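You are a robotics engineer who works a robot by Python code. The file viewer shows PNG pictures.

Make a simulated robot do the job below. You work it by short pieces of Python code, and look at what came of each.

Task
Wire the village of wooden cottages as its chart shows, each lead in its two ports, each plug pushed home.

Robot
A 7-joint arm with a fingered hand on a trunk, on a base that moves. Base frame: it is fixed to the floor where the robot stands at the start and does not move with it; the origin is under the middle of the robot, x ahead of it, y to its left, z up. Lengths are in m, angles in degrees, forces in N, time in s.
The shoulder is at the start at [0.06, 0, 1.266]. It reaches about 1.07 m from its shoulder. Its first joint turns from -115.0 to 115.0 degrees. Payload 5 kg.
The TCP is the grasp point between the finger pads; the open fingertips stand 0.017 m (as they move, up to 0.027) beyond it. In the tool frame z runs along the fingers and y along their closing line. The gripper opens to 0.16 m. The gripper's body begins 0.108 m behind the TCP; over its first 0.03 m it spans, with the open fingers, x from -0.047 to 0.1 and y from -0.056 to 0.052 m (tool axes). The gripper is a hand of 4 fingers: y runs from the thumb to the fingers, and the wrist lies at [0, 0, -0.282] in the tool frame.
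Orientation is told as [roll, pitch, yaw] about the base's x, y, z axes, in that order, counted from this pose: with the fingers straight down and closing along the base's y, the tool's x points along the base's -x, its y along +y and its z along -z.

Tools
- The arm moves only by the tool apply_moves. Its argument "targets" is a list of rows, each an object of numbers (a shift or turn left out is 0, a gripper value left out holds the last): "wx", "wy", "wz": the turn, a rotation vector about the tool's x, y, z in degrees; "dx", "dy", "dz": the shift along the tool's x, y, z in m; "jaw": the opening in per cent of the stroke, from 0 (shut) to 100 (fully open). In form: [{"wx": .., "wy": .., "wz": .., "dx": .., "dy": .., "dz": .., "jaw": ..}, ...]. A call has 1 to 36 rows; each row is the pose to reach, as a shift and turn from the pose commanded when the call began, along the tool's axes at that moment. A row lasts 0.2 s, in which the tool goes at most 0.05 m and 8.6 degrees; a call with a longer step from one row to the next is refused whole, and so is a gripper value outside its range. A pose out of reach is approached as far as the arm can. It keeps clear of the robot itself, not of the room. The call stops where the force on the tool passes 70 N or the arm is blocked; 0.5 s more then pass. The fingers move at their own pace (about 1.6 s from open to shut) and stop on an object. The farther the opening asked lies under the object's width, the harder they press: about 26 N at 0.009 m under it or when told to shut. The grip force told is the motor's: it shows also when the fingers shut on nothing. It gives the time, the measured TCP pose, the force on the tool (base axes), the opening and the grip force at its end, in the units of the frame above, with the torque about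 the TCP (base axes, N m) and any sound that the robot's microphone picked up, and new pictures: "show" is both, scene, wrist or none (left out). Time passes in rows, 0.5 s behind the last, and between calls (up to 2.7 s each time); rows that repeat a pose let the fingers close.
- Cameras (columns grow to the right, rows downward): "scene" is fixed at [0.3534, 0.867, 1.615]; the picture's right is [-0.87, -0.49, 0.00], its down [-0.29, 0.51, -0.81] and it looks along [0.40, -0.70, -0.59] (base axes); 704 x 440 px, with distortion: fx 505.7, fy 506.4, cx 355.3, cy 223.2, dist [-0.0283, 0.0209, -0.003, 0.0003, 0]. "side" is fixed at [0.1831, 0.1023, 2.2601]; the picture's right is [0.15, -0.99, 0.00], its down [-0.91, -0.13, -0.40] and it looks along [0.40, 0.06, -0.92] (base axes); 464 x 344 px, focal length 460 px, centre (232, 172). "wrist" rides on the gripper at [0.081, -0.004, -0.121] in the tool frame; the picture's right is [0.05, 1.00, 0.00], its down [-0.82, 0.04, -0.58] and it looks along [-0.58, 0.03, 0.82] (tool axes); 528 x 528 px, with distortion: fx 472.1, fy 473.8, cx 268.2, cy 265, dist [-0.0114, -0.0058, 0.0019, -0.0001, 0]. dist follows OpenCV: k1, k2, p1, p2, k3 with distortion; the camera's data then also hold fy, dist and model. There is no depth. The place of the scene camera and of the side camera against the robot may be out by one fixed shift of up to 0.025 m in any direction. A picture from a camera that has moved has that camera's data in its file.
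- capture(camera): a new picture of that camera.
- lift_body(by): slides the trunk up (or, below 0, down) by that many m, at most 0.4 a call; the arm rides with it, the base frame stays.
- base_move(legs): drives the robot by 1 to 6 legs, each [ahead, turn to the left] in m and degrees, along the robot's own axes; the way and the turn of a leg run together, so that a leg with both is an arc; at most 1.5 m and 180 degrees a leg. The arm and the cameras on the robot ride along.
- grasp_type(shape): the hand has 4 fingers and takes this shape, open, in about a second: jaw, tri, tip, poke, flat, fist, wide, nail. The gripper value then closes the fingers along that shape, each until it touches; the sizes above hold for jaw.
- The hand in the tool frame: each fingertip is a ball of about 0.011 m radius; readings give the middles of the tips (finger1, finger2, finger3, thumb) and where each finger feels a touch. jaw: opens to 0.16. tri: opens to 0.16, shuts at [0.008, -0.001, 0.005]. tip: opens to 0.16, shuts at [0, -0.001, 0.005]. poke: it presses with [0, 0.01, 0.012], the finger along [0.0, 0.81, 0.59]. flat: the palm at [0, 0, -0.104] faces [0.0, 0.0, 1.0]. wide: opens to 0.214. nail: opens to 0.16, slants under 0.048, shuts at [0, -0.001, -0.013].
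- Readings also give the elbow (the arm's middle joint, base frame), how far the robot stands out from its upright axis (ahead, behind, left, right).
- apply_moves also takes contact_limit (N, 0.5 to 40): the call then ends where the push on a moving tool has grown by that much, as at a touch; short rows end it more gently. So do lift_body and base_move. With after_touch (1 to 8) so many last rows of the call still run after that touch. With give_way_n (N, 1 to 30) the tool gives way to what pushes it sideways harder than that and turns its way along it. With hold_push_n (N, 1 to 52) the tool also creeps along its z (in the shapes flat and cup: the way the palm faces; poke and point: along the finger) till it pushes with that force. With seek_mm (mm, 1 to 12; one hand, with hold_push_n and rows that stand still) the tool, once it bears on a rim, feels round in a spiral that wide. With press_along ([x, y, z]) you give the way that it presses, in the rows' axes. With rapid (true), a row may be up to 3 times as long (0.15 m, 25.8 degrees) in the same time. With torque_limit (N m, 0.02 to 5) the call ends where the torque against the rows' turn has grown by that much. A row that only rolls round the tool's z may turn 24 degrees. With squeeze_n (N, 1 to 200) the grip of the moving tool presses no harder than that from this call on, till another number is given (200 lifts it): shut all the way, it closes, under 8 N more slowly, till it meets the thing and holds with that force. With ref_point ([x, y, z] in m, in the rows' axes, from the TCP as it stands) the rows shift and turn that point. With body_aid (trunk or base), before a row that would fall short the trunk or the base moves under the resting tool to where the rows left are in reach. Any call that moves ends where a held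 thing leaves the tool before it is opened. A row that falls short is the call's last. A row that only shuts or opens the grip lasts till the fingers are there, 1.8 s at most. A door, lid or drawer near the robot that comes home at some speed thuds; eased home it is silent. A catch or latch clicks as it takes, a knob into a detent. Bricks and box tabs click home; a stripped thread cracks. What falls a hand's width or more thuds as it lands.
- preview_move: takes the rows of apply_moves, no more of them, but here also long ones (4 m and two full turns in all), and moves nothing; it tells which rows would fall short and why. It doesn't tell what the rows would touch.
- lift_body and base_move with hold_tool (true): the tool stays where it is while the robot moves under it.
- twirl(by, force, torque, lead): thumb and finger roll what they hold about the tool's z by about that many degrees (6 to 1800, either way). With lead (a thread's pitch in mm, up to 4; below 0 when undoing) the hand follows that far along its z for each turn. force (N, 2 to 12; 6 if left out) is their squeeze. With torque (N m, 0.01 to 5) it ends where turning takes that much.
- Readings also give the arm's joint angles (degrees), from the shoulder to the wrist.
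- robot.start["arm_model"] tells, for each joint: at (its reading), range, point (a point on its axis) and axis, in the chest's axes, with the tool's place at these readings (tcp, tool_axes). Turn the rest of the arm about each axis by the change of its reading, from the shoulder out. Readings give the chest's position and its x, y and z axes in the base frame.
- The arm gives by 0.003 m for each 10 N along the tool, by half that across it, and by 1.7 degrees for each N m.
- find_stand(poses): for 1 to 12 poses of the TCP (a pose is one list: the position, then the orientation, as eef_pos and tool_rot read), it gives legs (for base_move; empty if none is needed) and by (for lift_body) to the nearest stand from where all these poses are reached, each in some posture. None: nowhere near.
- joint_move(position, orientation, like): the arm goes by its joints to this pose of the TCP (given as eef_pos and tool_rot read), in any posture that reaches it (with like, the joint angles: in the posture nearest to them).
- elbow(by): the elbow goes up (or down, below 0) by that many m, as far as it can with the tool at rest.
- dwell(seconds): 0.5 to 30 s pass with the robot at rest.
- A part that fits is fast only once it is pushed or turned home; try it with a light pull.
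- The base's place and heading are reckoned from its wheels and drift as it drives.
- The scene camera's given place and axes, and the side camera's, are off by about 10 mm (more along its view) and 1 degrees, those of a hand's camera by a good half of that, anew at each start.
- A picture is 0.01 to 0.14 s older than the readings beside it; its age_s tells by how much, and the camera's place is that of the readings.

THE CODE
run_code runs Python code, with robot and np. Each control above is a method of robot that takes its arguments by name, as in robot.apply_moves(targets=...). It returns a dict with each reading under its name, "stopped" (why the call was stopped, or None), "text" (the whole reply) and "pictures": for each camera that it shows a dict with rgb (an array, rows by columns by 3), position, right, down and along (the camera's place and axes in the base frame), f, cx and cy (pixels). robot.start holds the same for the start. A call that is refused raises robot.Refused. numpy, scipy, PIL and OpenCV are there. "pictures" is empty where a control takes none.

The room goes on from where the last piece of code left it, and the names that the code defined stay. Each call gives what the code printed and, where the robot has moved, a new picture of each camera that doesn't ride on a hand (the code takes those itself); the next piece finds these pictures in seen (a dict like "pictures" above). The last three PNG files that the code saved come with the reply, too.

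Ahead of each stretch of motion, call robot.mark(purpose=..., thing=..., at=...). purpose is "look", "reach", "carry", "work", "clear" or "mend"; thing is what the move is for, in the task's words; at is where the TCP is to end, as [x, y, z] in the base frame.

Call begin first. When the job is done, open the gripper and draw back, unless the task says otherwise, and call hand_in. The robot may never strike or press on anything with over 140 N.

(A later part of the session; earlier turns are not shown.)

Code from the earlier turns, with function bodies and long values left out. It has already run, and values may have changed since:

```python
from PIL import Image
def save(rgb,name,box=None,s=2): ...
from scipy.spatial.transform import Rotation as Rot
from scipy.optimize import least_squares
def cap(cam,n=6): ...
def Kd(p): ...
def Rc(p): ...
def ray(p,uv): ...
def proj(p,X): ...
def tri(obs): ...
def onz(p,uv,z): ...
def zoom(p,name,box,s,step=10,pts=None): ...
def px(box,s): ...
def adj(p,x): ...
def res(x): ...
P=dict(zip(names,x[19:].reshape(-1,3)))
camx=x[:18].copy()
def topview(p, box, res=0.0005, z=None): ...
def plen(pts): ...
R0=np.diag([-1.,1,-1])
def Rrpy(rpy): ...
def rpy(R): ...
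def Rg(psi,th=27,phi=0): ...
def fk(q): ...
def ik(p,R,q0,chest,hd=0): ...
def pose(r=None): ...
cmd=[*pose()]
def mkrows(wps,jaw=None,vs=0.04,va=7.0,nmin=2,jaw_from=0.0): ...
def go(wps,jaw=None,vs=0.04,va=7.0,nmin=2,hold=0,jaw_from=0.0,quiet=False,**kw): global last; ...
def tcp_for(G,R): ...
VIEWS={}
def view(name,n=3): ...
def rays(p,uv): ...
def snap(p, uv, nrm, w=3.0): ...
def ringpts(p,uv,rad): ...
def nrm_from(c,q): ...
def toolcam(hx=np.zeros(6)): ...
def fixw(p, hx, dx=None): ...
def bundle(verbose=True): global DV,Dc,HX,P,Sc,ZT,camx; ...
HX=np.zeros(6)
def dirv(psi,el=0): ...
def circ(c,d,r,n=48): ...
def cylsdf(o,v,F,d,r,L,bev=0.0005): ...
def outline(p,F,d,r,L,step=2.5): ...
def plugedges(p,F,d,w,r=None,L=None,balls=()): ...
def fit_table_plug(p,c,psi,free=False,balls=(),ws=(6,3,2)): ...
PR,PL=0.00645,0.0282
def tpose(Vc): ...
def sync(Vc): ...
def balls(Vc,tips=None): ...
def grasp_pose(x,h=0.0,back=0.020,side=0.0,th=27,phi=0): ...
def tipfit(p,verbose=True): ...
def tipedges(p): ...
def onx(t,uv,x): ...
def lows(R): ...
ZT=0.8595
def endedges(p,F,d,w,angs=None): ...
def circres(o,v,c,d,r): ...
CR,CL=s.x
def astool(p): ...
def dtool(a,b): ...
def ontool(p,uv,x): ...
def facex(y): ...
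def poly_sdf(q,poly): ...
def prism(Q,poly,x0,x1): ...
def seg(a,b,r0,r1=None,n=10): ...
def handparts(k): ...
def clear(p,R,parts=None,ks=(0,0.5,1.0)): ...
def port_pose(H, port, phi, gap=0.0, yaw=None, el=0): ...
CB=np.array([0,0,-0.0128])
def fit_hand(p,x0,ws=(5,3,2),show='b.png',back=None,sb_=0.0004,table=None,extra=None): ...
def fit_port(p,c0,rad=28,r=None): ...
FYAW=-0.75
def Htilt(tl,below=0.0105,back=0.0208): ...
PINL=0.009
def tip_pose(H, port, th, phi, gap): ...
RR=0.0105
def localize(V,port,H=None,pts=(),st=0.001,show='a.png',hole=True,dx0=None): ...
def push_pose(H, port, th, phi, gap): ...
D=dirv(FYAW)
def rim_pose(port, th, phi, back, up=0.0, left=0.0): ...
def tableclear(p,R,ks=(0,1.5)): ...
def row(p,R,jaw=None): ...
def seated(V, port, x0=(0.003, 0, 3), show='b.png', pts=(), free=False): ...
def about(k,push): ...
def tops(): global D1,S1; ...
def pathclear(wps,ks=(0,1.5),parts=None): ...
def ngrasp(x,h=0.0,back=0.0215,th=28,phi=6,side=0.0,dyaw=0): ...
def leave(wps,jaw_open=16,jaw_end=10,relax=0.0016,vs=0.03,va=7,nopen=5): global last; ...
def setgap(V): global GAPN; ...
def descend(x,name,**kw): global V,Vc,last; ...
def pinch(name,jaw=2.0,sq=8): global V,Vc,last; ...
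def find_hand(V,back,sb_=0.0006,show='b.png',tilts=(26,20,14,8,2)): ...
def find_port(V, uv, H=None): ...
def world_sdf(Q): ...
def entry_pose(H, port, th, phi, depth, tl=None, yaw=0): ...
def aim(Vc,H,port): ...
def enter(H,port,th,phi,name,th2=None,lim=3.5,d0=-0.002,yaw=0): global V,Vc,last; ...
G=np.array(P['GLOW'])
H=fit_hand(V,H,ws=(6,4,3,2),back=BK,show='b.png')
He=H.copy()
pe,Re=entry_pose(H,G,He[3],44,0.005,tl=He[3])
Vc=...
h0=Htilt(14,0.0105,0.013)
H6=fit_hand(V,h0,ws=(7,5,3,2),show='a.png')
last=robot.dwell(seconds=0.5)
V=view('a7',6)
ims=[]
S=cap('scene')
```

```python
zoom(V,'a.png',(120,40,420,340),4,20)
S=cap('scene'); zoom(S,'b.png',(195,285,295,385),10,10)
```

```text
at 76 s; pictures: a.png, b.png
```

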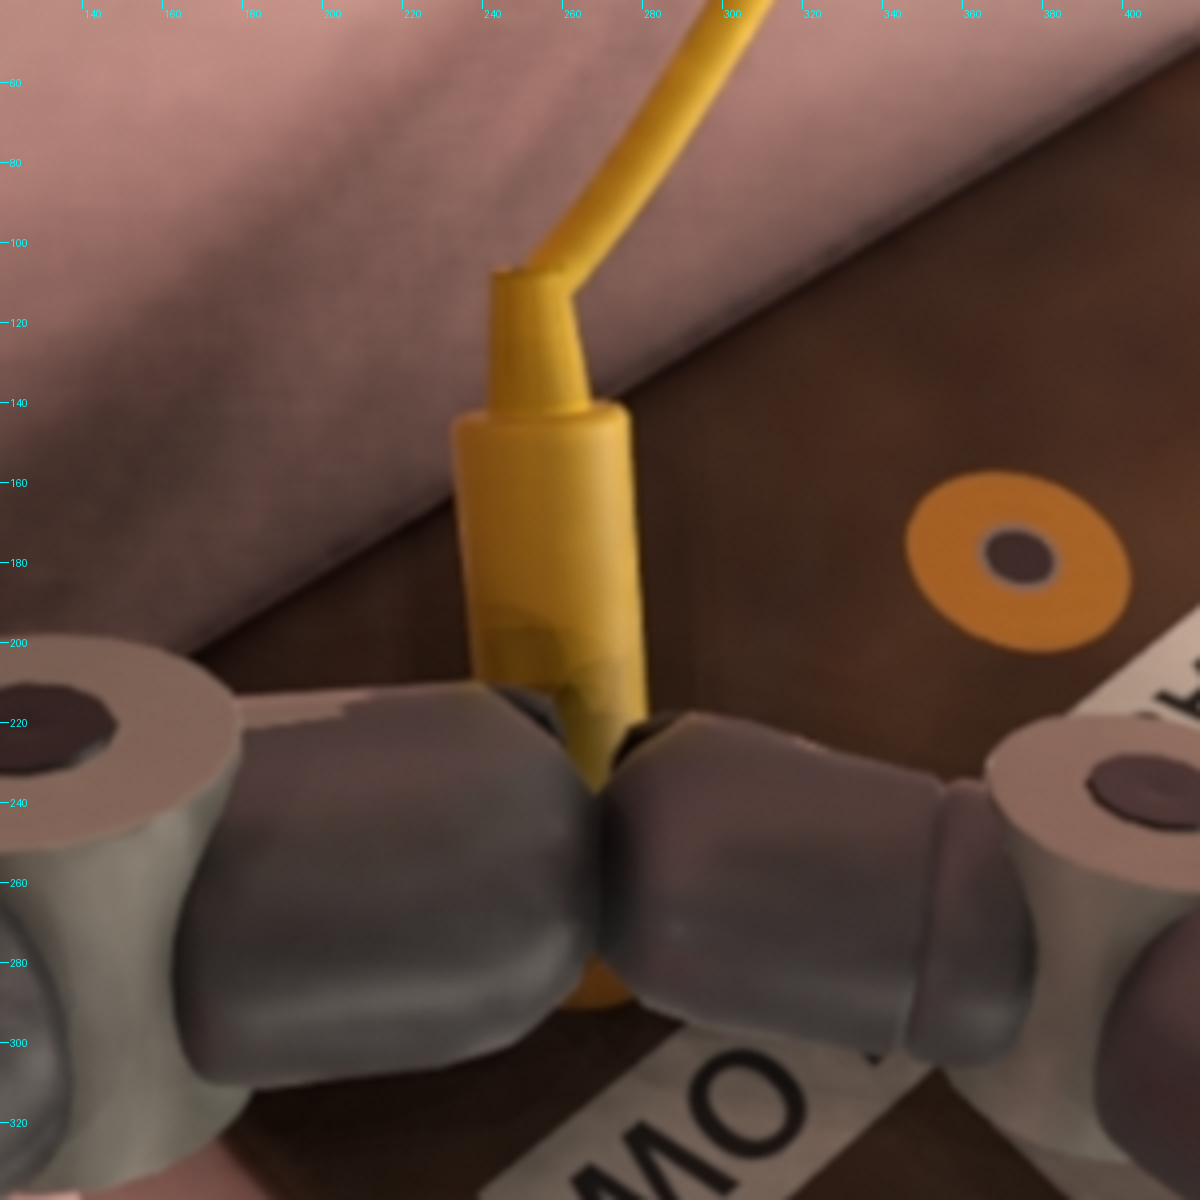

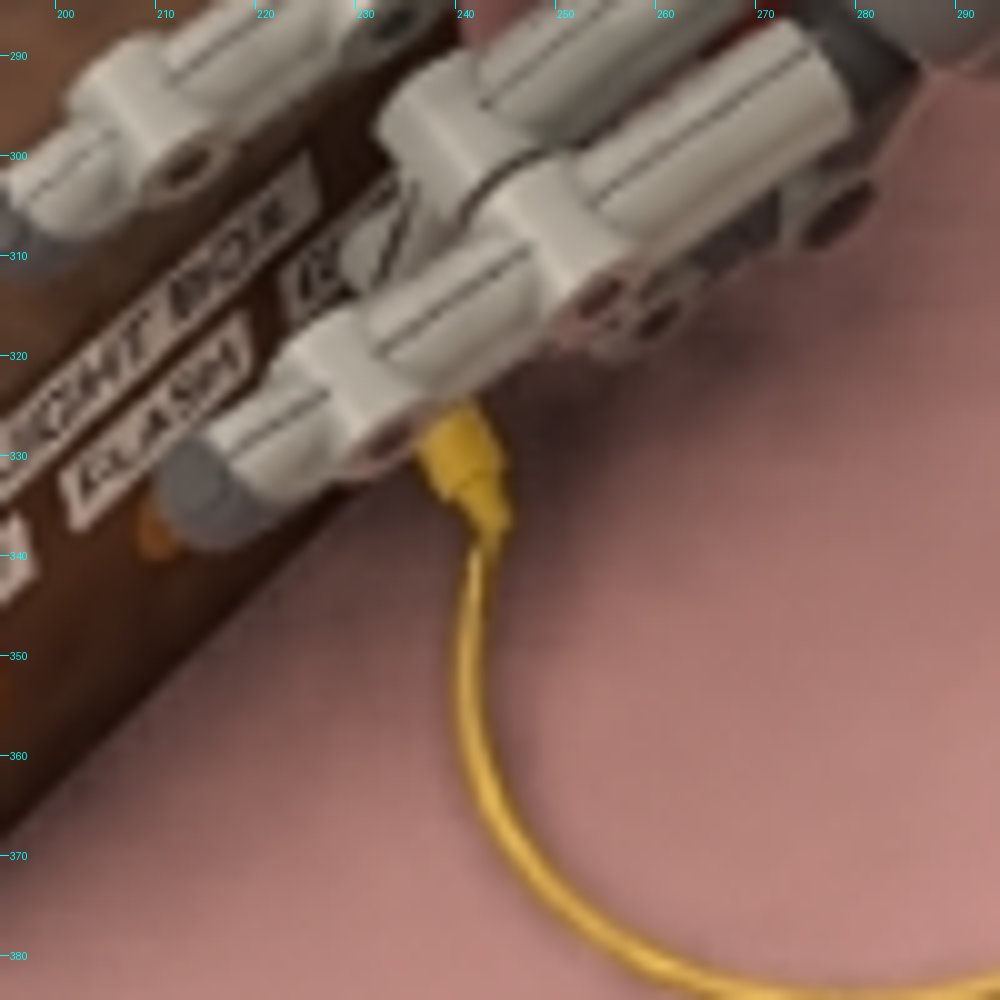

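```python
V=view('a8',6); print('change',np.abs(V['rgb'].astype(float)-VIEWS['a7']['rgb']).mean())
Vc=fixw(V,HX); tf=tipfit(V); tf[:,0]=0; p,R=tpose(Vc); bl=[(p+R@tf[0],0.013),(p+R@tf[1],0.011)]
S1=adj(cap('scene'),camx[:6])
# rough: sleeve end in both pictures
o1,v1=ray(Vc,(252,107)); o2,v2=ray(S1,(243.6,337.3))
A=np.c_[v1,-v2]; t=np.linalg.lstsq(A,o2-o1,rcond=None)[0]; E=o1+v1*t[0]; print('sleeve end',E,'miss',np.linalg.norm(E-o2-v2*t[1]),'to port',np.linalg.norm(G-E),G-E)
dd=(G-E)/np.linalg.norm(G-E); y0=np.degrees(np.arctan2(dd[1],dd[0])); e0=np.degrees(np.arcsin(dd[2])); print(y0,e0)
x=np.r_[E+dd*(PL+CL),y0,e0]
for w in(10,6,3,2):
    F,d=x[:3],dirv(x[3],x[4]); e=plugedges(Vc,F,d,w,balls=bl+[(bl[0][0]+R@[0,0.006,0.012],0.005),(bl[1][0]+R@[0,-0.005,0.01],0.005),(bl[0][0]+R@[0,-0.012,-0.005],0.014)]); o,v=rays(Vc,e)
    def f(x):
        F,d=x[:3],dirv(x[3],x[4]); En=F-d*(PL+CL)
        return np.r_[cylsdf(o,v,F,d,PR,PL)/0.00015,(proj(Vc,En)-[252,107])/0.7,(proj(S1,En)-[243.6,337.3])/0.7]
    s=least_squares(f,x,loss='soft_l1',x_scale=[1e-3]*3+[2,2]); x=s.x
F,d=x[:3],dirv(x[3],x[4]); print(x,'tip-port',(F+d*PINL-G)*1000,'end',F-d*(PL+CL),np.sqrt(np.mean(s.fun**2)))
zoom(V,'a.png',(200,80,330,300),5,20,np.r_[e,proj(Vc,circ(F-d*PL,d,PR,16)),proj(Vc,circ(F,d,PR,16))])
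```

```text
change 3.0229687978267523
sleeve end [0.8446 0.4333 0.8704] miss 0.001396098732426619 to port 0.04790428097576122 [ 0.0333 -0.0177  0.0295]
-27.99589848542869 38.041011391738806
[  0.8673   0.4161   0.8965 -29.0076  38.4224] tip-port [-4.4261 -2.8672  2.2132] end [0.8411 0.4307 0.8727] 0.6016021388952587
at 76 s; pictures: a.png
```

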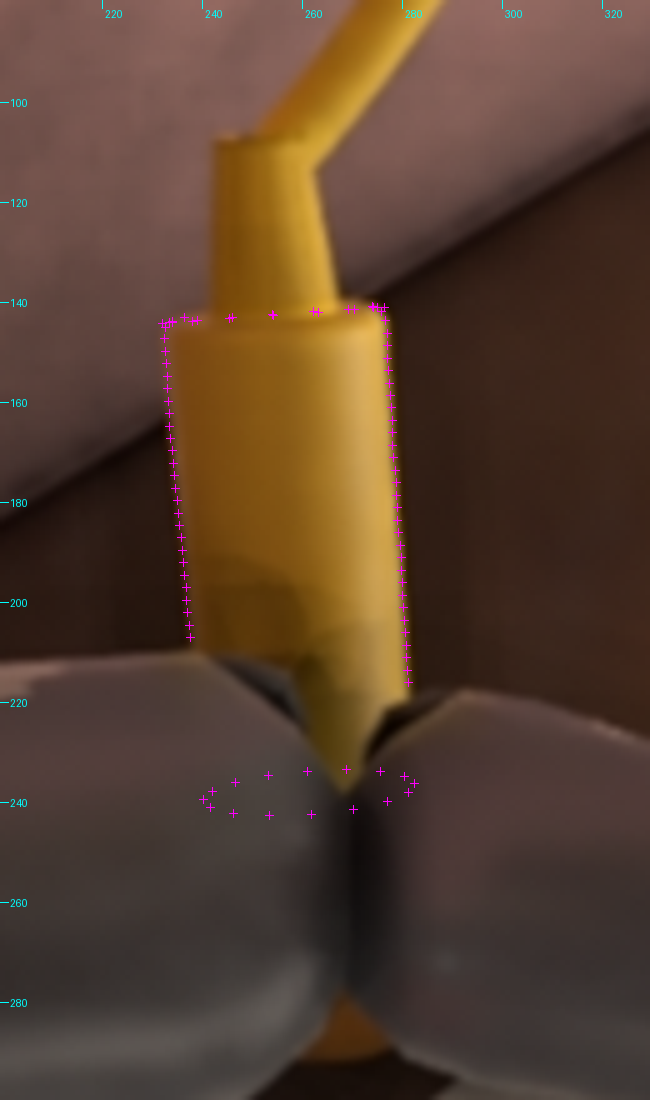

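```python
def loc2(V,ports,H=None,st=0.0015,sr=0.15,show=None,inner=True,box=None):
    # pose of the wrist picture from all rings in sight
    Vc=fixw(V,HX); n=dirv(FYAW); tf=tipfit(V); tf[:,0]=0; port=ports[0]; dx=np.zeros(6)
    mk=lambda x:np.r_[x[:3]+Rot.from_rotvec(x[3:]).apply(Vc['position']-port)-(Vc['position']-port),x[3:]]
    for w in(6,3,2):
        q=adj(Vc,dx); p,R=tpose(q); E=[]
        for P_ in ports:
            e=proj(q,circ(P_,n,RR,72)); nr=nrm_from(proj(q,P_),e); o,v=rays(q,e); ok=(e>3).all(1)&(e<524).all(1)
            for c,rad,s_ in((tf[0],0.013,-1),(tf[1],0.011,1)):
                for k in np.linspace(0,2.5,14):
                    cc=p+R@(c+k*np.array([0,s_*0.024,-0.010])); ok&=np.linalg.norm(np.cross(cc-o,v),axis=1)>rad+0.0008+0.003*min(k,1.5)
            if H is not None: ok&=cylsdf(o,v,p+R@H[:3],R@dtool(*H[3:]),PR,PL)>0.001
            if ok.sum()<3: E.append(np.zeros((0,2))); continue
            e,s_=snap(q,e[ok],nr[ok],w); E.append(e[s_>2])
        def f(x):
            q=adj(Vc,mk(x)); r=[circres(*rays(q,e),P_,n,RR)/0.0002 for e,P_ in zip(E,ports) if len(e)]
            return np.concatenate(r+[x[:3]/st,x[3:]/np.radians(sr)])
        s=least_squares(f,np.zeros(6),loss='soft_l1',x_scale=1e-3); dx=mk(s.x)
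    q=adj(Vc,dx); print('view shift mm',(s.x[:3]*1000).round(2),np.degrees(s.x[3:]).round(2),'n',[len(e) for e in E],'rms',np.sqrt(np.mean(s.fun[:-6]**2)).round(2))
    if show:
        u=proj(q,port).astype(int); im=dict(V); im['rgb']=(255*(V['rgb']/255.)**0.65).astype(np.uint8)
        zoom(im,show,box or(u[0]-40,u[1]-35,u[0]+40,u[1]+35),12,10,np.concatenate(E+[proj(q,circ(port,n,0.0031,24))]))
    return q
FL=np.array(P['FLASH']); ST=np.array(P['STEADY']); print(P)
H5=H.copy()
q5=loc2(VIEWS['a5'],[G,FL],H5,show='a.png'); aim(q5,H5,G)
q6=loc2(VIEWS['a6'],[G,FL],H6,show='b.png'); aim(q6,H5,G); aim(q6,H6,G)
q8=loc2(VIEWS['a8'],[G,FL],None)
```

```text
{'STEADY': array([0.8794, 0.5267, 0.8996]), 'FLASH': array([0.8787, 0.4712, 0.8998]), 'GLOW': array([0.8779, 0.4156, 0.8999]), 'RIN': array([0.8752, 0.2698, 0.8996]), 'ROUT': array([0.8746, 0.214 , 0.8995]), 'LIN': array([0.8722, 0.0513, 0.899 ]), 'BIN': array([ 0.8689, -0.1103,  0.899 ]), 'BOUT': array([ 0.8681, -0.1664,  0.899 ]), 't_boxL': array([0.8808, 0.5639, 0.8596]), 't_boxR': array([0.8778, 0.387 , 0.8597]), 'boxTFL': array([0.88  , 0.5642, 0.9512]), 'boxTFR': array([0.8787, 0.3863, 0.9501]), 'boxTBL': array([0.9657, 0.5641, 0.9501]), 'boxTBR': array([0.9642, 0.386 , 0.9534]), 't_redL': array([0.8758, 0.3033, 0.8596]), 't_redR': array([0.8742, 0.1842, 0.8595]), 't_blueL': array([ 0.8707, -0.0798,  0.8597]), 't_blueR': array([ 0.8688, -0.1976,  0.8598]), 'lhTFR': array([0.8705, 0.0071, 0.9341]), 'p_wA': array([ 0.6528, -0.0995,  0.866 ]), 'p_wB': array([ 0.6129, -0.1035,  0.8661]), 'p_yA': array([0.7589, 0.0625, 0.8661]), 'p_yB': array([0.7251, 0.042 , 0.8659]), 'p_gA': array([0.6415, 0.3918, 0.866 ]), 'p_gB': array([0.6018, 0.4022, 0.866 ]), 'spot': array([0.6679, 0.139 , 0.8595]), 'redge_peak': array([0.8678, 0.2447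, 1.0457]), 'chartTL': array([1.0222, 0.4623, 1.3413]), 't_cornerNR': array([ 0.4466, -0.3307,  0.8593]), 't_cornerFR': array([ 1.0416, -0.34  ,  0.8596]), 'winI': array([ 0.868 , -0.1242,  0.9531]), 'winI2': array([ 0.869 , -0.0918,  0.953 ]), 'winO': array([ 0.8675, -0.1847,  0.953 ]), 'winO2': array([ 0.8683, -0.152 ,  0.9532])}
view shift mm [ 1.25  0.33 -0.28] [ 0.   -0.01 -0.04] n [28, 56] rms 0.1
pin tip - port (in, left, up) mm [-6.05  0.21  0.45] yaw off -0.9 elev 0.8
view shift mm [1.27 0.42 0.08] [ 0.01  0.01 -0.02] n [14, 72] rms 0.11
pin tip - port (in, left, up) mm [ 8.11  0.18 -0.05] yaw off 0.1 elev 0.1
pin tip - port (in, left, up) mm [ 1.4  -0.53 -0.03] yaw off -5.3 elev 4.8
view shift mm [1.23 0.41 0.11] [ 0.02 -0.01 -0.04] n [5, 72] rms 0.13
at 76 s; pictures: a.png, b.png
```

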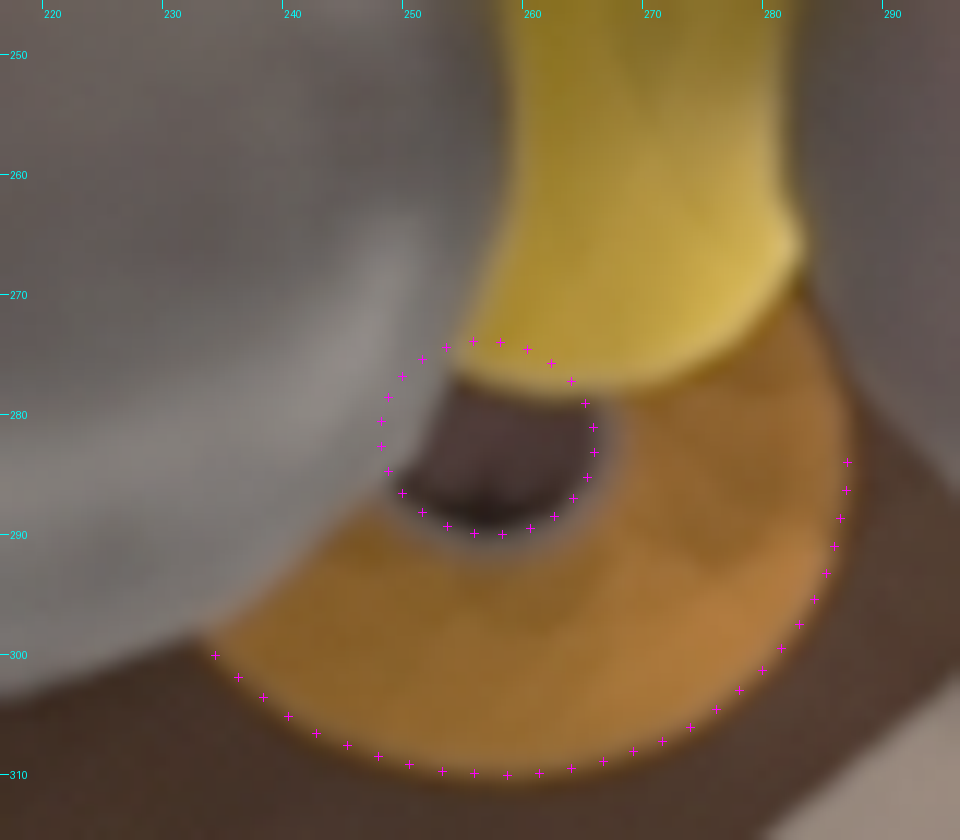

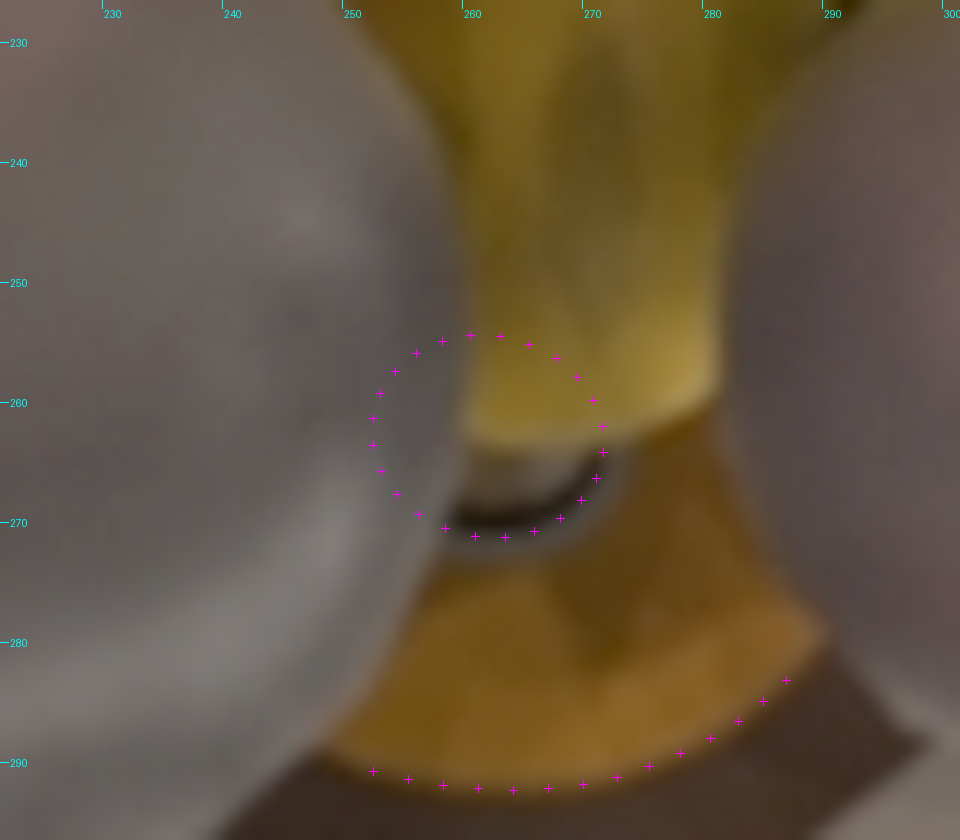

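```python
def seat2(V,ports,x0=(0.003,0,3),show='b.png',free=False,ws=(7,4,2),quiet=False):
    port=ports[0]; q=fixw(V,HX); x=np.array([*x0,0,0],float)
    def un(x): d=dirv(FYAW+x[1],x[2]); return port+D*x[0]+[0,x[3],x[4]]-d*PINL,d
    p,R=tpose(q); F,d=un(x); d=R.T@d; Hh=np.r_[R.T@(F-p),np.degrees(np.arctan2(d[2],-d[0])),np.degrees(np.arcsin(d[1]))]
    q=loc2(V,ports,Hh)
    tf=tipfit(V); tf[:,0]=0; p,R=tpose(q); bl=[(p+R@tf[0],0.013),(p+R@tf[1],0.011),(p+R@(tf[0]+[0,-0.012,-0.005]),0.014),(p+R@(tf[1]+[0,0.012,-0.005]),0.012),(p+R@(tf[0]+[0.004,0.006,0.012]),0.003),(p+R@(tf[1]+[0.004,-0.005,0.010]),0.003)]
    for w in ws:
        F,d=un(x); e=plugedges(q,F,d,w,balls=bl); e2=endedges(q,F,d,w); o,v=rays(q,e); v2=rays(q,e2)[1] if len(e2) else None
        def f(x):
            F,d=un(x); r=[cylsdf(o,v,F,d,PR,PL)/0.00015,(x[1:3]-x0[1:3])/10,x[3:]/(0.003 if free else 1e-5)]
            if v2 is not None: r.append(circres(o,v2,F-d*(PL+CL),d,CR)/0.00015)
            return np.concatenate(r)
        s=least_squares(f,x,loss='soft_l1',x_scale=[1e-3,2,2,1e-3,1e-3]); x=s.x
    F,d=un(x); dt=R.T@d; Hh=np.r_[R.T@(F-p),np.degrees(np.arctan2(dt[2],-dt[0])),np.degrees(np.arcsin(dt[1]))]
    cb=Rot.from_euler('z',-FYAW,degrees=True).apply(p+R@(CB+[0,(tf[0,1]+0.013+tf[1,1]-0.011)/2,0])-port)*1000
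    print('pin in mm %.2f yaw %.1f elev %.1f'%(x[0]*1000,x[1],x[2]),'off',(x[3:]*1000).round(2),'n',len(e),len(e2),'rms',np.sqrt(np.mean(s.fun**2)).round(2),'pads at',cb.round(1),'gap',round((tf[1,1]-tf[0,1]-0.024)*1000,1),'| in hand tilt %.1f side %.1f back %.1f below %.1f'%(Hh[3],Hh[4],(Hh[:3]-CB)@dt*1000,np.cross(dt,Hh[:3]-CB)[1]*1000))
    if show:
        u=proj(q,port-d*0.018).astype(int); zoom(V,show,(u[0]-60,u[1]-90,u[0]+60,u[1]+80),7,10,np.r_[e,e2.reshape(-1,2),proj(q,circ(port,D,RR,16))])
    return q,x,Hh
BI,BO=np.array(P['BIN']),np.array(P['BOUT'])
for k,x0 in(('inBIN',(0.002,0,2)),('inBIN2',(0.003,0,5)),('inBIN3',(0.004,0,5)),('rimBIN',(0.004,0,5)),('homeBIN',(0.004,0,5)),('eqBIN',(0.004,0,5)),('eqBIN2',(0.004,0,3)),('homeBIN2',(0.009,0,0))):
    print(k,VIEWS[k]['tcp'],VIEWS[k]['tips'][[1,3]].tolist())
    try: seat2(VIEWS[k],[BI,BO],x0,show=None)
    except Exception as e_: print('fail',e_)
print('a6'); seat2(VIEWS['a6'],[G,FL],(0.002,-4.7,5),show=None)
print('a8'); q8,x8,H8=seat2(VIEWS['a8'],[G,FL],(0.000,-28,38),show='b.png'); seat2(VIEWS['a8'],[G,FL],tuple(x8[:3]),show=None,free=True)
```

```text
inBIN [ 0.8463 -0.1091  0.8971] [[0.0004, 0.0116, -0.0108], [0.0003, -0.0161, -0.0135]]
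view shift mm [-0.46  0.26 -1.24] [-0.  0. -0.] n [20, 0] rms 0.11
pin in mm 1.92 yaw 0.2 elev 0.2 off [-0.  0.] n 24 9 rms 0.59 pads at [-26.6  -0.6  10.3] gap 4.1 | in hand tilt 21.3 side -0.5 back 19.5 below 10.4
inBIN2 [ 0.8552 -0.1091  0.9001] [[0.0004, 0.0116, -0.0108], [0.0003, -0.0161, -0.0135]]
view shift mm [-0.31  0.79 -0.41] [-0. -0. -0.] n [11, 0] rms 0.11
pin in mm 3.23 yaw 0.4 elev 2.3 off [-0.  0.] n 36 9 rms 0.63 pads at [-19.7  -0.5  11.5] gap 4.4 | in hand tilt 21.6 side -0.4 back 13.5 below 12.4
inBIN3 [ 0.8552 -0.1105  0.9003] [[0.0, 0.0109, -0.0116], [0.0006, -0.0142, -0.0127]]
view shift mm [-0.12 -0.62 -0.35] [-0. -0.  0.] n [8, 0] rms 0.11
pin in mm 2.40 yaw 1.0 elev 0.8 off [-0.  0.] n 31 10 rms 0.58 pads at [-19.8  -0.3  12.2] gap 2.4 | in hand tilt 23.2 side -0.0 back 13.0 below 12.5
rimBIN [ 0.8312 -0.1067  0.8885] [[0.0009, 0.0188, -0.0105], [-0.0001, -0.0217, -0.014]]
view shift mm [-0.45  1.21 -1.32] [ 0.03 -0.09  0.03] n [52, 72] rms 0.25
pin in mm 4.22 yaw -1.4 elev 4.4 off [-0.  0.] n 71 11 rms 0.68 pads at [-43.7  -0.3  -0.9] gap 16.9 | in hand tilt 19.4 side 0.4 back 38.8 below 3.1
homeBIN [ 0.8429 -0.1063  0.8899] [[-0.0006, 0.0146, -0.0119], [0.0002, -0.0173, -0.0136]]
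view shift mm [ 0.09  1.45 -0.88] [ 0.04  0.   -0.04] n [44, 40] rms 0.23
pin in mm 4.33 yaw -4.1 elev 7.1 off [-0.  0.] n 34 11 rms 0.7 pads at [-31.1   0.4   0.4] gap 7.8 | in hand tilt 16.0 side -1.3 back 26.0 below 5.2
eqBIN [ 0.8492 -0.1054  0.8882] [[-0.0008, 0.018, -0.0117], [-0.0002, -0.0217, -0.0139]]
view shift mm [-0.42  1.03 -1.48] [ 0.13  0.01 -0.03] n [45, 43] rms 0.18
pin in mm 1.94 yaw -1.5 elev 2.9 off [0. 0.] n 52 11 rms 0.82 pads at [-27.    1.4  -2.1] gap 14.1 | in hand tilt 27.7 side -0.3 back 20.1 below -0.8
eqBIN2 [ 0.8491 -0.1045  0.887 ] [[0.0005, 0.0125, -0.0129], [0.0002, -0.0154, -0.0147]]
view shift mm [-0.42  0.76 -1.18] [ 0.11 -0.    0.03] n [40, 39] rms 0.21
pin in mm 4.11 yaw -2.5 elev 5.3 off [0. 0.] n 30 11 rms 0.45 pads at [-26.9   1.5  -3.1] gap 7.6 | in hand tilt 25.1 side -0.4 back 22.2 below -0.3
homeBIN2 [ 0.8542 -0.107   0.8881] [[0.0005, 0.0125, -0.0129], [0.0002, -0.0154, -0.0147]]
view shift mm [-0.86  0.25 -0.48] [ 0.15 -0.   -0.05] n [32, 30] rms 0.17
pin in mm 8.98 yaw -0.3 elev -0.8 off [-0. -0.] n 30 10 rms 0.65 pads at [-20.6   0.6  -0.3] gap 7.8 | in hand tilt 25.7 side -0.8 back 20.6 below -0.8
a6
view shift mm [1.27 0.42 0.08] [ 0.01  0.01 -0.02] n [14, 72] rms 0.11
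pin in mm 1.57 yaw -4.6 elev 5.0 off [-0. -0.] n 44 10 rms 0.53 pads at [-21.6  -6.6   7.5] gap 5.6 | in hand tilt 18.4 side -3.2 back 12.9 below 12.6
a8
view shift mm [1.23 0.41 0.11] [ 0.02 -0.01 -0.04] n [5, 72] rms 0.13
pin in mm 0.12 yaw -29.7 elev 39.4 off [-0.  0.] n 59 17 rms 2.23 pads at [-21.2  -7.6   6.6] gap -2.2 | in hand tilt -21.6 side 7.3 back -2.1 below 22.2
view shift mm [1.23 0.41 0.11] [ 0.02 -0.01 -0.04] n [5, 72] rms 0.13
pin in mm -7.26 yaw -40.5 elev 44.6 off [-5.12  4.68] n 58 13 rms 0.89 pads at [-21.2  -7.6   6.6] gap -2.2 | in hand tilt -31.1 side 7.1 back -4.2 below 13.3
at 76 s; pictures: b.png
```

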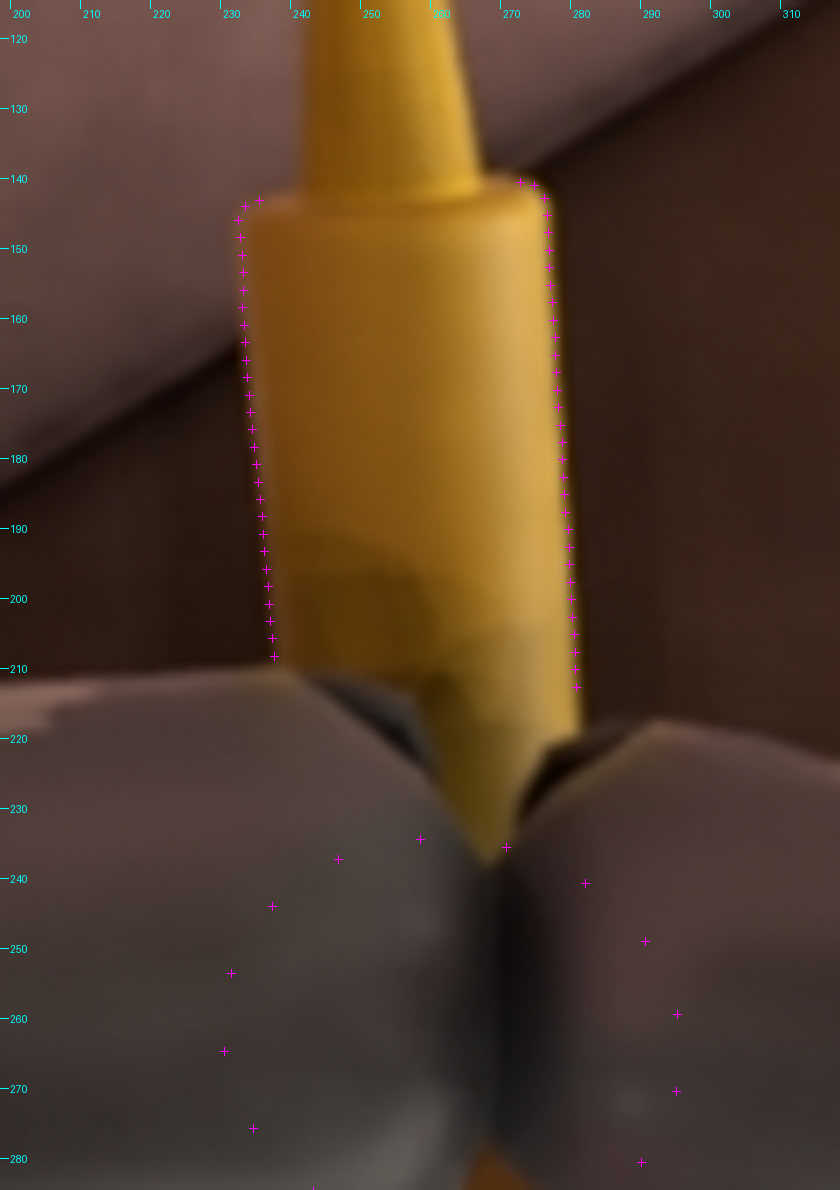

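```python
import linecache
for k in('tYB','gYB','lYB','tYB3','gYB2','lYB2','tYA','gYA','a2','a3'):
    v=VIEWS[k]; q=fixw(v,HX); p,R=tpose(q)
    if 'tips' not in v: print(k,'no tips',p,Rot.from_matrix(R@R0.T).as_euler('xyz',degrees=True).round(1)); continue
    tf=tipfit(v); print(k,p,Rot.from_matrix(R@R0.T).as_euler('xyz',degrees=True).round(1),'ball heights',[round(((p+R@c)[2]-ZT)*1000,1) for c in tf],'gap',round((tf[1,1]-tf[0,1]-0.024)*1000,1),v['tips'][[3,1]].tolist())
ims=[np.array(zoom(VIEWS[k],None,(190,150,350,340),3,20)) for k in('tYB','gYB','lYB','gYB2','lYB2','inBIN2')]
Image.fromarray(np.vstack([np.hstack(ims[:3]),np.hstack(ims[3:])])).save('a.png')
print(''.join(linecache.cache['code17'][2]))
```

```text
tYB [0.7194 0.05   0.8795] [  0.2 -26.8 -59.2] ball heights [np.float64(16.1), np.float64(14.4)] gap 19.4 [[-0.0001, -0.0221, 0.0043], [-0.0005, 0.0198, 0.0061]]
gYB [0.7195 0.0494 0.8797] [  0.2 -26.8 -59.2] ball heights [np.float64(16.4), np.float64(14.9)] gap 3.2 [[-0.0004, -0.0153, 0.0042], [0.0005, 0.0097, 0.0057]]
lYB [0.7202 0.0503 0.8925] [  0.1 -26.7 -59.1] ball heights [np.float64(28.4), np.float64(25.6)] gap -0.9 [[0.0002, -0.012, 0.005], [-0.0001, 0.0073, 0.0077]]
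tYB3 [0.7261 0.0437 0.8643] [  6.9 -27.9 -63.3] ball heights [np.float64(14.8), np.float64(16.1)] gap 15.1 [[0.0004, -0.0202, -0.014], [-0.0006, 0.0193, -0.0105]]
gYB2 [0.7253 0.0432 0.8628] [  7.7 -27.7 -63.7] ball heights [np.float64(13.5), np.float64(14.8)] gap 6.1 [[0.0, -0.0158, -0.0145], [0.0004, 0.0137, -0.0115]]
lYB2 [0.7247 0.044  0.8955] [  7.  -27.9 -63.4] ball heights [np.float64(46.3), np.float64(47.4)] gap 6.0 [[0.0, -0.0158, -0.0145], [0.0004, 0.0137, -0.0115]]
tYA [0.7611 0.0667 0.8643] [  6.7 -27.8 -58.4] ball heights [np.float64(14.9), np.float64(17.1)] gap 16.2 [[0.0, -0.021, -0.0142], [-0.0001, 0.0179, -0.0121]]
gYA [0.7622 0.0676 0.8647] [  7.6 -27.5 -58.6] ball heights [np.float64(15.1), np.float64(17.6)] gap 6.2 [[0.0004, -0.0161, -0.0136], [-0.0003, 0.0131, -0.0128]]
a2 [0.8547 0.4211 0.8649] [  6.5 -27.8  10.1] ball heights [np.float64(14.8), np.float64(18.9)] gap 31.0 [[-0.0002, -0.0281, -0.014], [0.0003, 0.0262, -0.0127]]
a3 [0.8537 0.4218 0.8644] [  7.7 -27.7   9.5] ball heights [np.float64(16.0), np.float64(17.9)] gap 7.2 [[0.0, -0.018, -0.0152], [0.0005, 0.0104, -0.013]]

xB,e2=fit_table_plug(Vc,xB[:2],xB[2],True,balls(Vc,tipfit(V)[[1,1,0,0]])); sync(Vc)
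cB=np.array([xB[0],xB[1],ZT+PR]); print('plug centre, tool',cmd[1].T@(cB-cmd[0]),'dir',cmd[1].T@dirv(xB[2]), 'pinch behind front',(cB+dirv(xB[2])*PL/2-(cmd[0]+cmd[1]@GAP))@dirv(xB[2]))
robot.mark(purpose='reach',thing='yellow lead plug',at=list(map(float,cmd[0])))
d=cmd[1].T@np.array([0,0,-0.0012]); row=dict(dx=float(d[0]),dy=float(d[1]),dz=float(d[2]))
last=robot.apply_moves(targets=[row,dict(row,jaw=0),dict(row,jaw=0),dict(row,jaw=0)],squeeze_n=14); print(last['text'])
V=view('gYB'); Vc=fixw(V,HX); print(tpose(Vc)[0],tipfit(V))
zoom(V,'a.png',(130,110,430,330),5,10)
at 76 s; pictures: a.png
```

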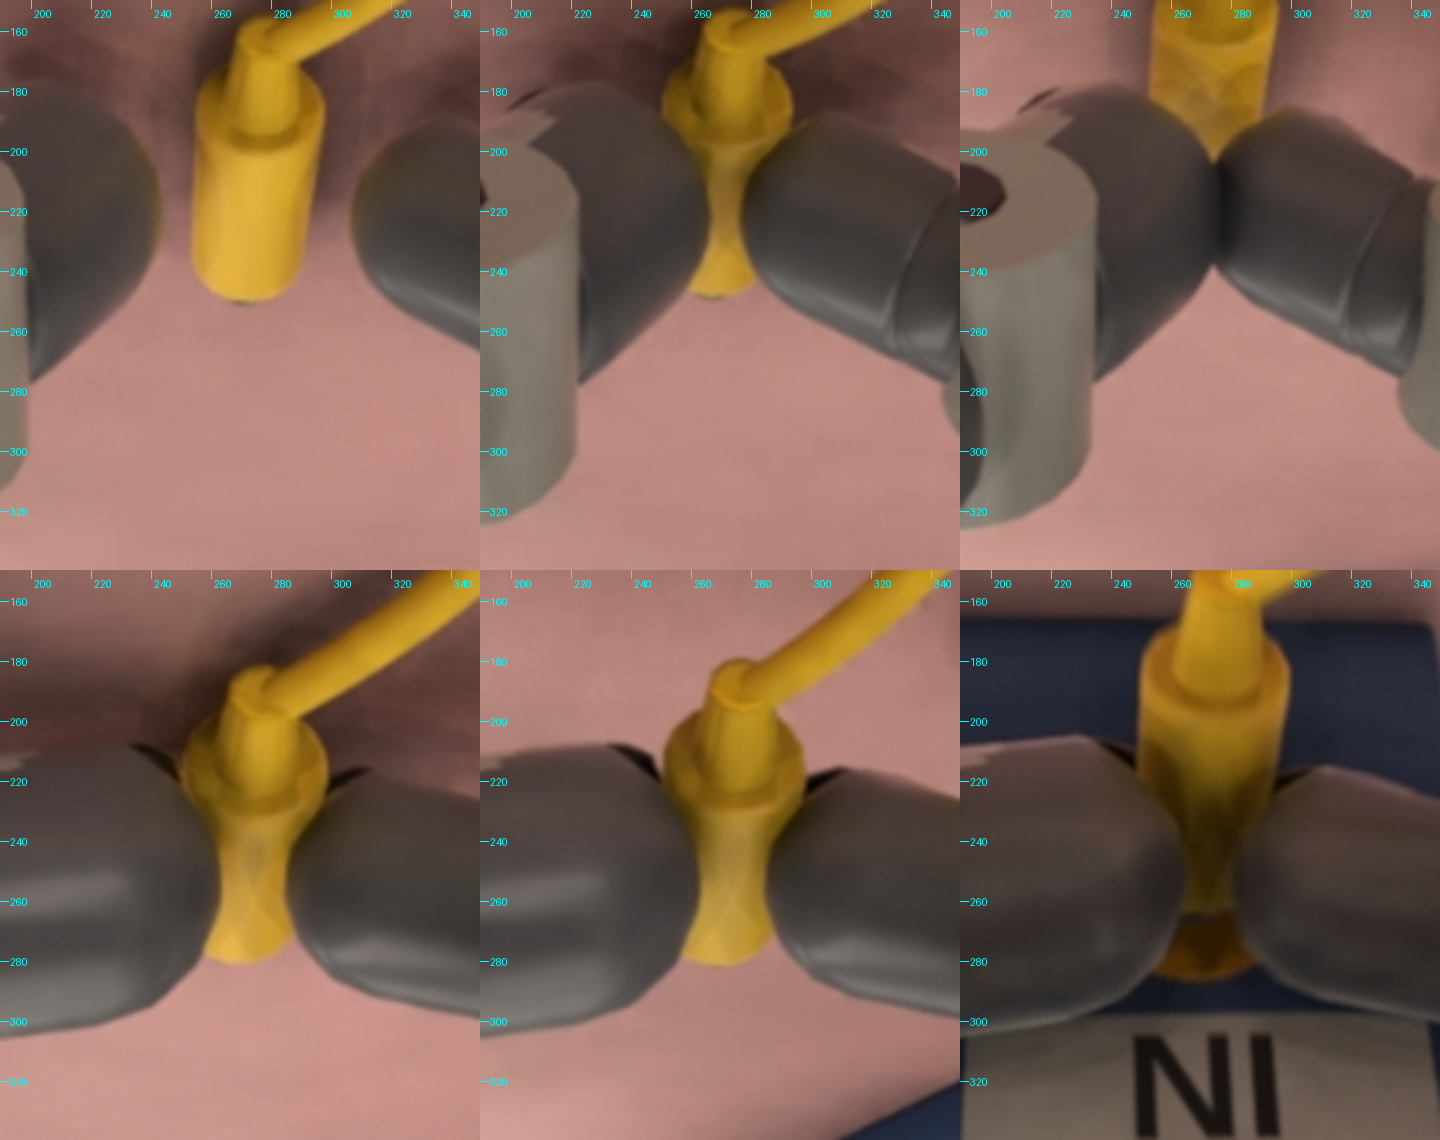

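```python
def hand_pts(k,gap=0.006):
    Hp=handparts(k); o=(gap-0.006)/2
    for nm,s_ in(('th',-1),('f2',1)):
        S=Hp[nm].copy(); w=np.clip((S[:,2]+0.115)/0.095,0,1); S[:,1]+=s_*o*w; Hp[nm]=S
    return Hp
def clr(p,R,k,gap,detail=False):
    out={}
    for nm,S in hand_pts(k,gap).items():
        Q=p+S[:,:3]@R.T; w=world_sdf(Q); w['table']=Q[:,2]-ZT
        for n_,d in w.items(): out[nm+'-'+n_]=round(float((d-S[:,3]).min()*1000),1)
    o=sorted(out.items(),key=lambda kv:kv[1])
    return o[:4] if detail else o[0]
dL=dirv(FYAW+x8[1],x8[2]); FLn=G+D*x8[0]-dL*PINL; print(dL,FLn)
res=[]
for b in(0.016,0.019,0.022):
  for ps in(4,8,12,16,20):
    for th in(35,42,48):
      for ro in(8,12,16,20,24):
        R=Rg(ps,th,ro); p=FLn-dL*b-R@(CB+[0,-0.0005,0]); c=R[:,1]; ob=np.degrees(np.arcsin(abs(c@dL)))
        c0=clr(p,R,0,0.022); c1=clr(p,R,1.5,0.008); dt=R.T@dL
        res.append((round(ob,1),b,ps,th,ro,c0,c1,round(np.degrees(np.arctan2(dt[2],-dt[0])),1)))
ok=[r for r in res if r[5][1]>1.0]; ok.sort(key=lambda r:r[0])
for r in ok[:12]: print(r)
print()
for r in [r for r in ok if r[6][1]>-2][:12]: print(r)
```

```text
[ 0.6661 -0.3922  0.6344] [0.872  0.4191 0.8942]
(np.float64(16.7), 0.016, 8, 42, 16, ('th-box', 1.3), ('f3-box', -14.8), np.float64(-8.8))
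(np.float64(16.7), 0.016, 8, 48, 16, ('th-box', 1.4), ('f3-box', -14.1), np.float64(-2.8))
(np.float64(16.7), 0.019, 8, 35, 16, ('f3-box', 1.2), ('f3-box', -13.2), np.float64(-15.8))
(np.float64(16.7), 0.019, 8, 42, 16, ('th-table', 2.8), ('f3-box', -12.8), np.float64(-8.8))
(np.float64(16.7), 0.019, 8, 48, 16, ('th-table', 2.0), ('f3-box', -12.1), np.float64(-2.8))
(np.float64(16.7), 0.022, 8, 35, 16, ('th-table', 1.7), ('f3-box', -11.2), np.float64(-15.8))
(np.float64(19.1), 0.019, 12, 48, 16, ('th-box', 1.6), ('f3-box', -5.5), np.float64(-4.9))
(np.float64(19.1), 0.022, 12, 35, 16, ('th-table', 1.7), ('f3-box', -4.5), np.float64(-17.9))
(np.float64(19.8), 0.016, 8, 42, 12, ('th-box', 1.2), ('f3-box', -14.5), np.float64(-8.0))
(np.float64(19.8), 0.016, 8, 48, 12, ('th-box', 1.3), ('f3-box', -13.7), np.float64(-2.0))
(np.float64(19.8), 0.019, 8, 35, 12, ('f3-box', 1.7), ('f3-box', -13.0), np.float64(-15.0))
(np.float64(19.8), 0.019, 8, 42, 12, ('th-box', 3.2), ('f3-box', -12.5), np.float64(-8.0))
at 76 s; pictures: none, as the robot has not moved
```

```python
def plugclear(p,R,F,d,gap):
    S=np.concatenate([v for k,v in hand_pts(0,gap).items()]); o=(gap-0.006)/2
    N=np.array([[x_,y_,-0.002,0.0005] for x_ in(-0.0055,0,0.0055) for y_ in(-0.0065-o,0.0065+o)]); S=np.r_[S,N]
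    Q=p+S[:,:3]@R.T-F; s=-Q@d; r=np.linalg.norm(Q+s[:,None]*d,axis=1)
    def cyl(a,b,rad): u=np.maximum(np.maximum(a-s,s-b),0); v=r-rad; return np.where(u>0,np.hypot(u,np.maximum(v,0)),v)
    return round(float((np.minimum(np.minimum(cyl(0,PL,PR),cyl(-PINL,0,0.0027)),cyl(PL,PL+CL,0.004))-S[:,3]).min()*1000),1)
for b,ps,th,ro in((0.021,14,48,15),(0.020,14,46,14),(0.021,13,46,14),(0.020,15,46,15),(0.019,15,46,15)):
    R=Rg(ps,th,ro); p=FLn-dL*b-R@(CB+[0,-0.0005,0]); dt=R.T@dL
    print(b,ps,th,ro,'obl',np.degrees(np.arcsin(dt[1])).round(1),'tilt',np.degrees(np.arctan2(dt[2],-dt[0])).round(1),plugclear(p,R,FLn,dL,0.021),'\n  ',clr(p,R,0,0.021,True),'\n  ',clr(p,R,1.5,0.008,True))
sync(q8)
Rgp=Rg(14,46,14); pg=FLn-dL*0.0205-Rgp@(CB+[0,-0.0005,0]); ppre=pg-Rgp[:,2]*0.024
p0,Ra=cmd
wps=[(p0+[-0.014,-0.003,0.004],Rg(5,29,41)),(ppre+[-0.002,-0.002,0.004],Rg(11,39,26)),(ppre,Rgp)]
for r_ in mkrows(wps,vs=0.015,va=6):
    p=cmd[0]+cmd[1]@np.array([r_['dx'],r_['dy'],r_['dz']]); R=cmd[1]@Rot.from_rotvec([r_['wx'],r_['wy'],r_['wz']],degrees=True).as_matrix()
    print(p,clr(p,R,0,0.021),clr(p,R,1,0.006),plugclear(p,R,FLn,dL,0.021),plugclear(p,R,FLn,dL,0.002))
print(robot.preview_move(targets=mkrows(wps+[(pg,Rgp)]))['text'])
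```

```text
0.021 14 48 15 obl -21.0 tilt -5.8 2.0 
   [('th-box', 1.4), ('th-table', 1.6), ('f2-box', 13.5), ('f2-table', 15.1)] 
   [('f3-box', -0.7), ('f1-table', 1.6), ('th-box', 2.8), ('th-table', 3.2)]
0.02 14 46 14 obl -21.9 tilt -7.5 1.9 
   [('th-box', 0.5), ('th-table', 3.3), ('f2-box', 12.9), ('f2-table', 15.3)] 
   [('f3-box', -1.5), ('f1-table', 0.7), ('th-box', 1.9), ('th-table', 4.9)]
0.021 13 46 14 obl -21.3 tilt -7.0 2.0 
   [('th-box', 1.9), ('th-table', 2.7), ('f2-box', 13.2), ('f2-table', 14.7)] 
   [('f3-box', -2.5), ('f1-table', 0.1), ('th-box', 3.3), ('th-table', 4.2)]
0.02 15 46 15 obl -21.6 tilt -8.3 1.9 
   [('th-box', -0.2), ('th-table', 2.5), ('f2-box', 13.2), ('f2-table', 15.7)] 
   [('f3-box', 0.1), ('th-box', 1.2), ('f1-table', 2.5), ('th-table', 4.2)]
0.019 15 46 15 obl -21.6 tilt -8.3 1.9 
   [('th-box', -0.9), ('th-table', 3.2), ('f2-box', 12.6), ('f2-table', 16.3)] 
   [('f3-box', -0.6), ('th-box', 0.5), ('f1-table', 3.2), ('th-table', 4.8)]
[0.8551 0.4164 0.9021] ('th-table', 11.4) ('th-box', 15.0) 12.8 10.4
[0.8481 0.4151 0.9038] ('th-table', 15.4) ('th-table', 20.0) 18.7 17.0
[0.8483 0.4171 0.9007] ('th-table', 15.6) ('f3-box', 17.7) 16.7 14.8
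[0.8486 0.4201 0.8959] ('th-table', 14.6) ('f3-box', 13.4) 13.7 11.2
[0.849  0.422  0.8925] ('th-table', 14.9) ('f3-box', 13.8) 11.6 8.7
[0.8497 0.4231 0.8905] ('th-table', 16.5) ('f3-box', 16.9) 10.3 7.1
[0.8505 0.4237 0.8892] ('th-box', 17.3) ('th-box', 18.7) 9.2 5.9
[0.8509 0.4239 0.8889] ('th-box', 16.9) ('th-box', 18.4) 8.9 5.5
every row is in reach
fingertips at the last pose, as now bent (base frame): [[0.818, 0.531, 0.879], [0.855, 0.433, 0.883], [0.863, 0.528, 0.918], [0.859, 0.413, 0.88]]
at 76 s; pictures: scene, side
```

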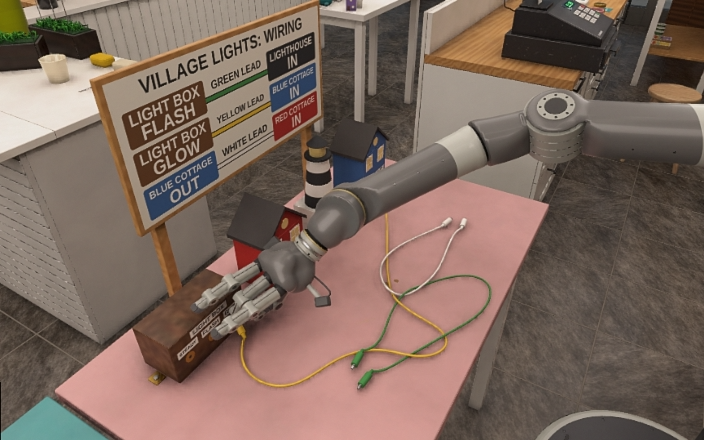

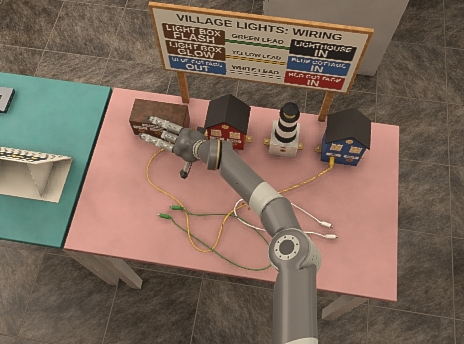

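```python
Rgp=Rg(13,46,14); pg=FLn-dL*0.0215-Rgp@(CB+[0,-0.0005,0]); ppre=pg-Rgp[:,2]*0.024
robot.mark(purpose='mend',thing='yellow plug leaning at light box GLOW',at=[float(v) for v in pg])
wps=[(p0+[-0.014,-0.003,0.004],Rg(5,29,41)),(ppre+[-0.002,-0.002,0.004],Rg(11,39,26)),(ppre,Rgp)]
go(wps,jaw=13,vs=0.015,va=6)
V=view('a9'); zoom(V,'a.png',(120,100,420,400),4,20)
```

```text
8 rows time_s: 78.3
eef_pos: [0.8478, 0.4236, 0.8884]
tool_rot: [19.7, -44.0, -1.0]
wrist_force: [-0.2, 0.6, -0.3]
wrist_torque: [-0.04, 0.0, -0.01]
opening: 0.0201
finger_force: 0.0
shape: nail
fingertips: [[0.0297, 0.1246, -0.0152], [0.0001, 0.0205, -0.0106], [-0.0298, 0.1237, -0.0153], [-0.0004, -0.0231, -0.0133]]
joint angles: [-33.6, 75.0, -9.1, 60.8, -39.0, -4.3, -19.9]
elbow: [0.3803, 0.2061, 1.3297]
joints allow a turn about the tool's z of: [360.0, -230.0]
trunk travel left (down, up): [-0.876, 0.114]
robot x, y, heading: [0.0, -0.0023, -0.2]
stands out: [0.869, 0.302, 0.552, 0.345]
chest position: [0.0008, 0.0005, 1.2689]
chest axes: [[1.0, -0.0002, -0.0002], [0.0002, 1.0, 0.0001], [0.0002, -0.0001, 1.0]]
err mm [-2.3852 -0.7812  0.177 ]
at 78 s; pictures: scene, side, a.png
```

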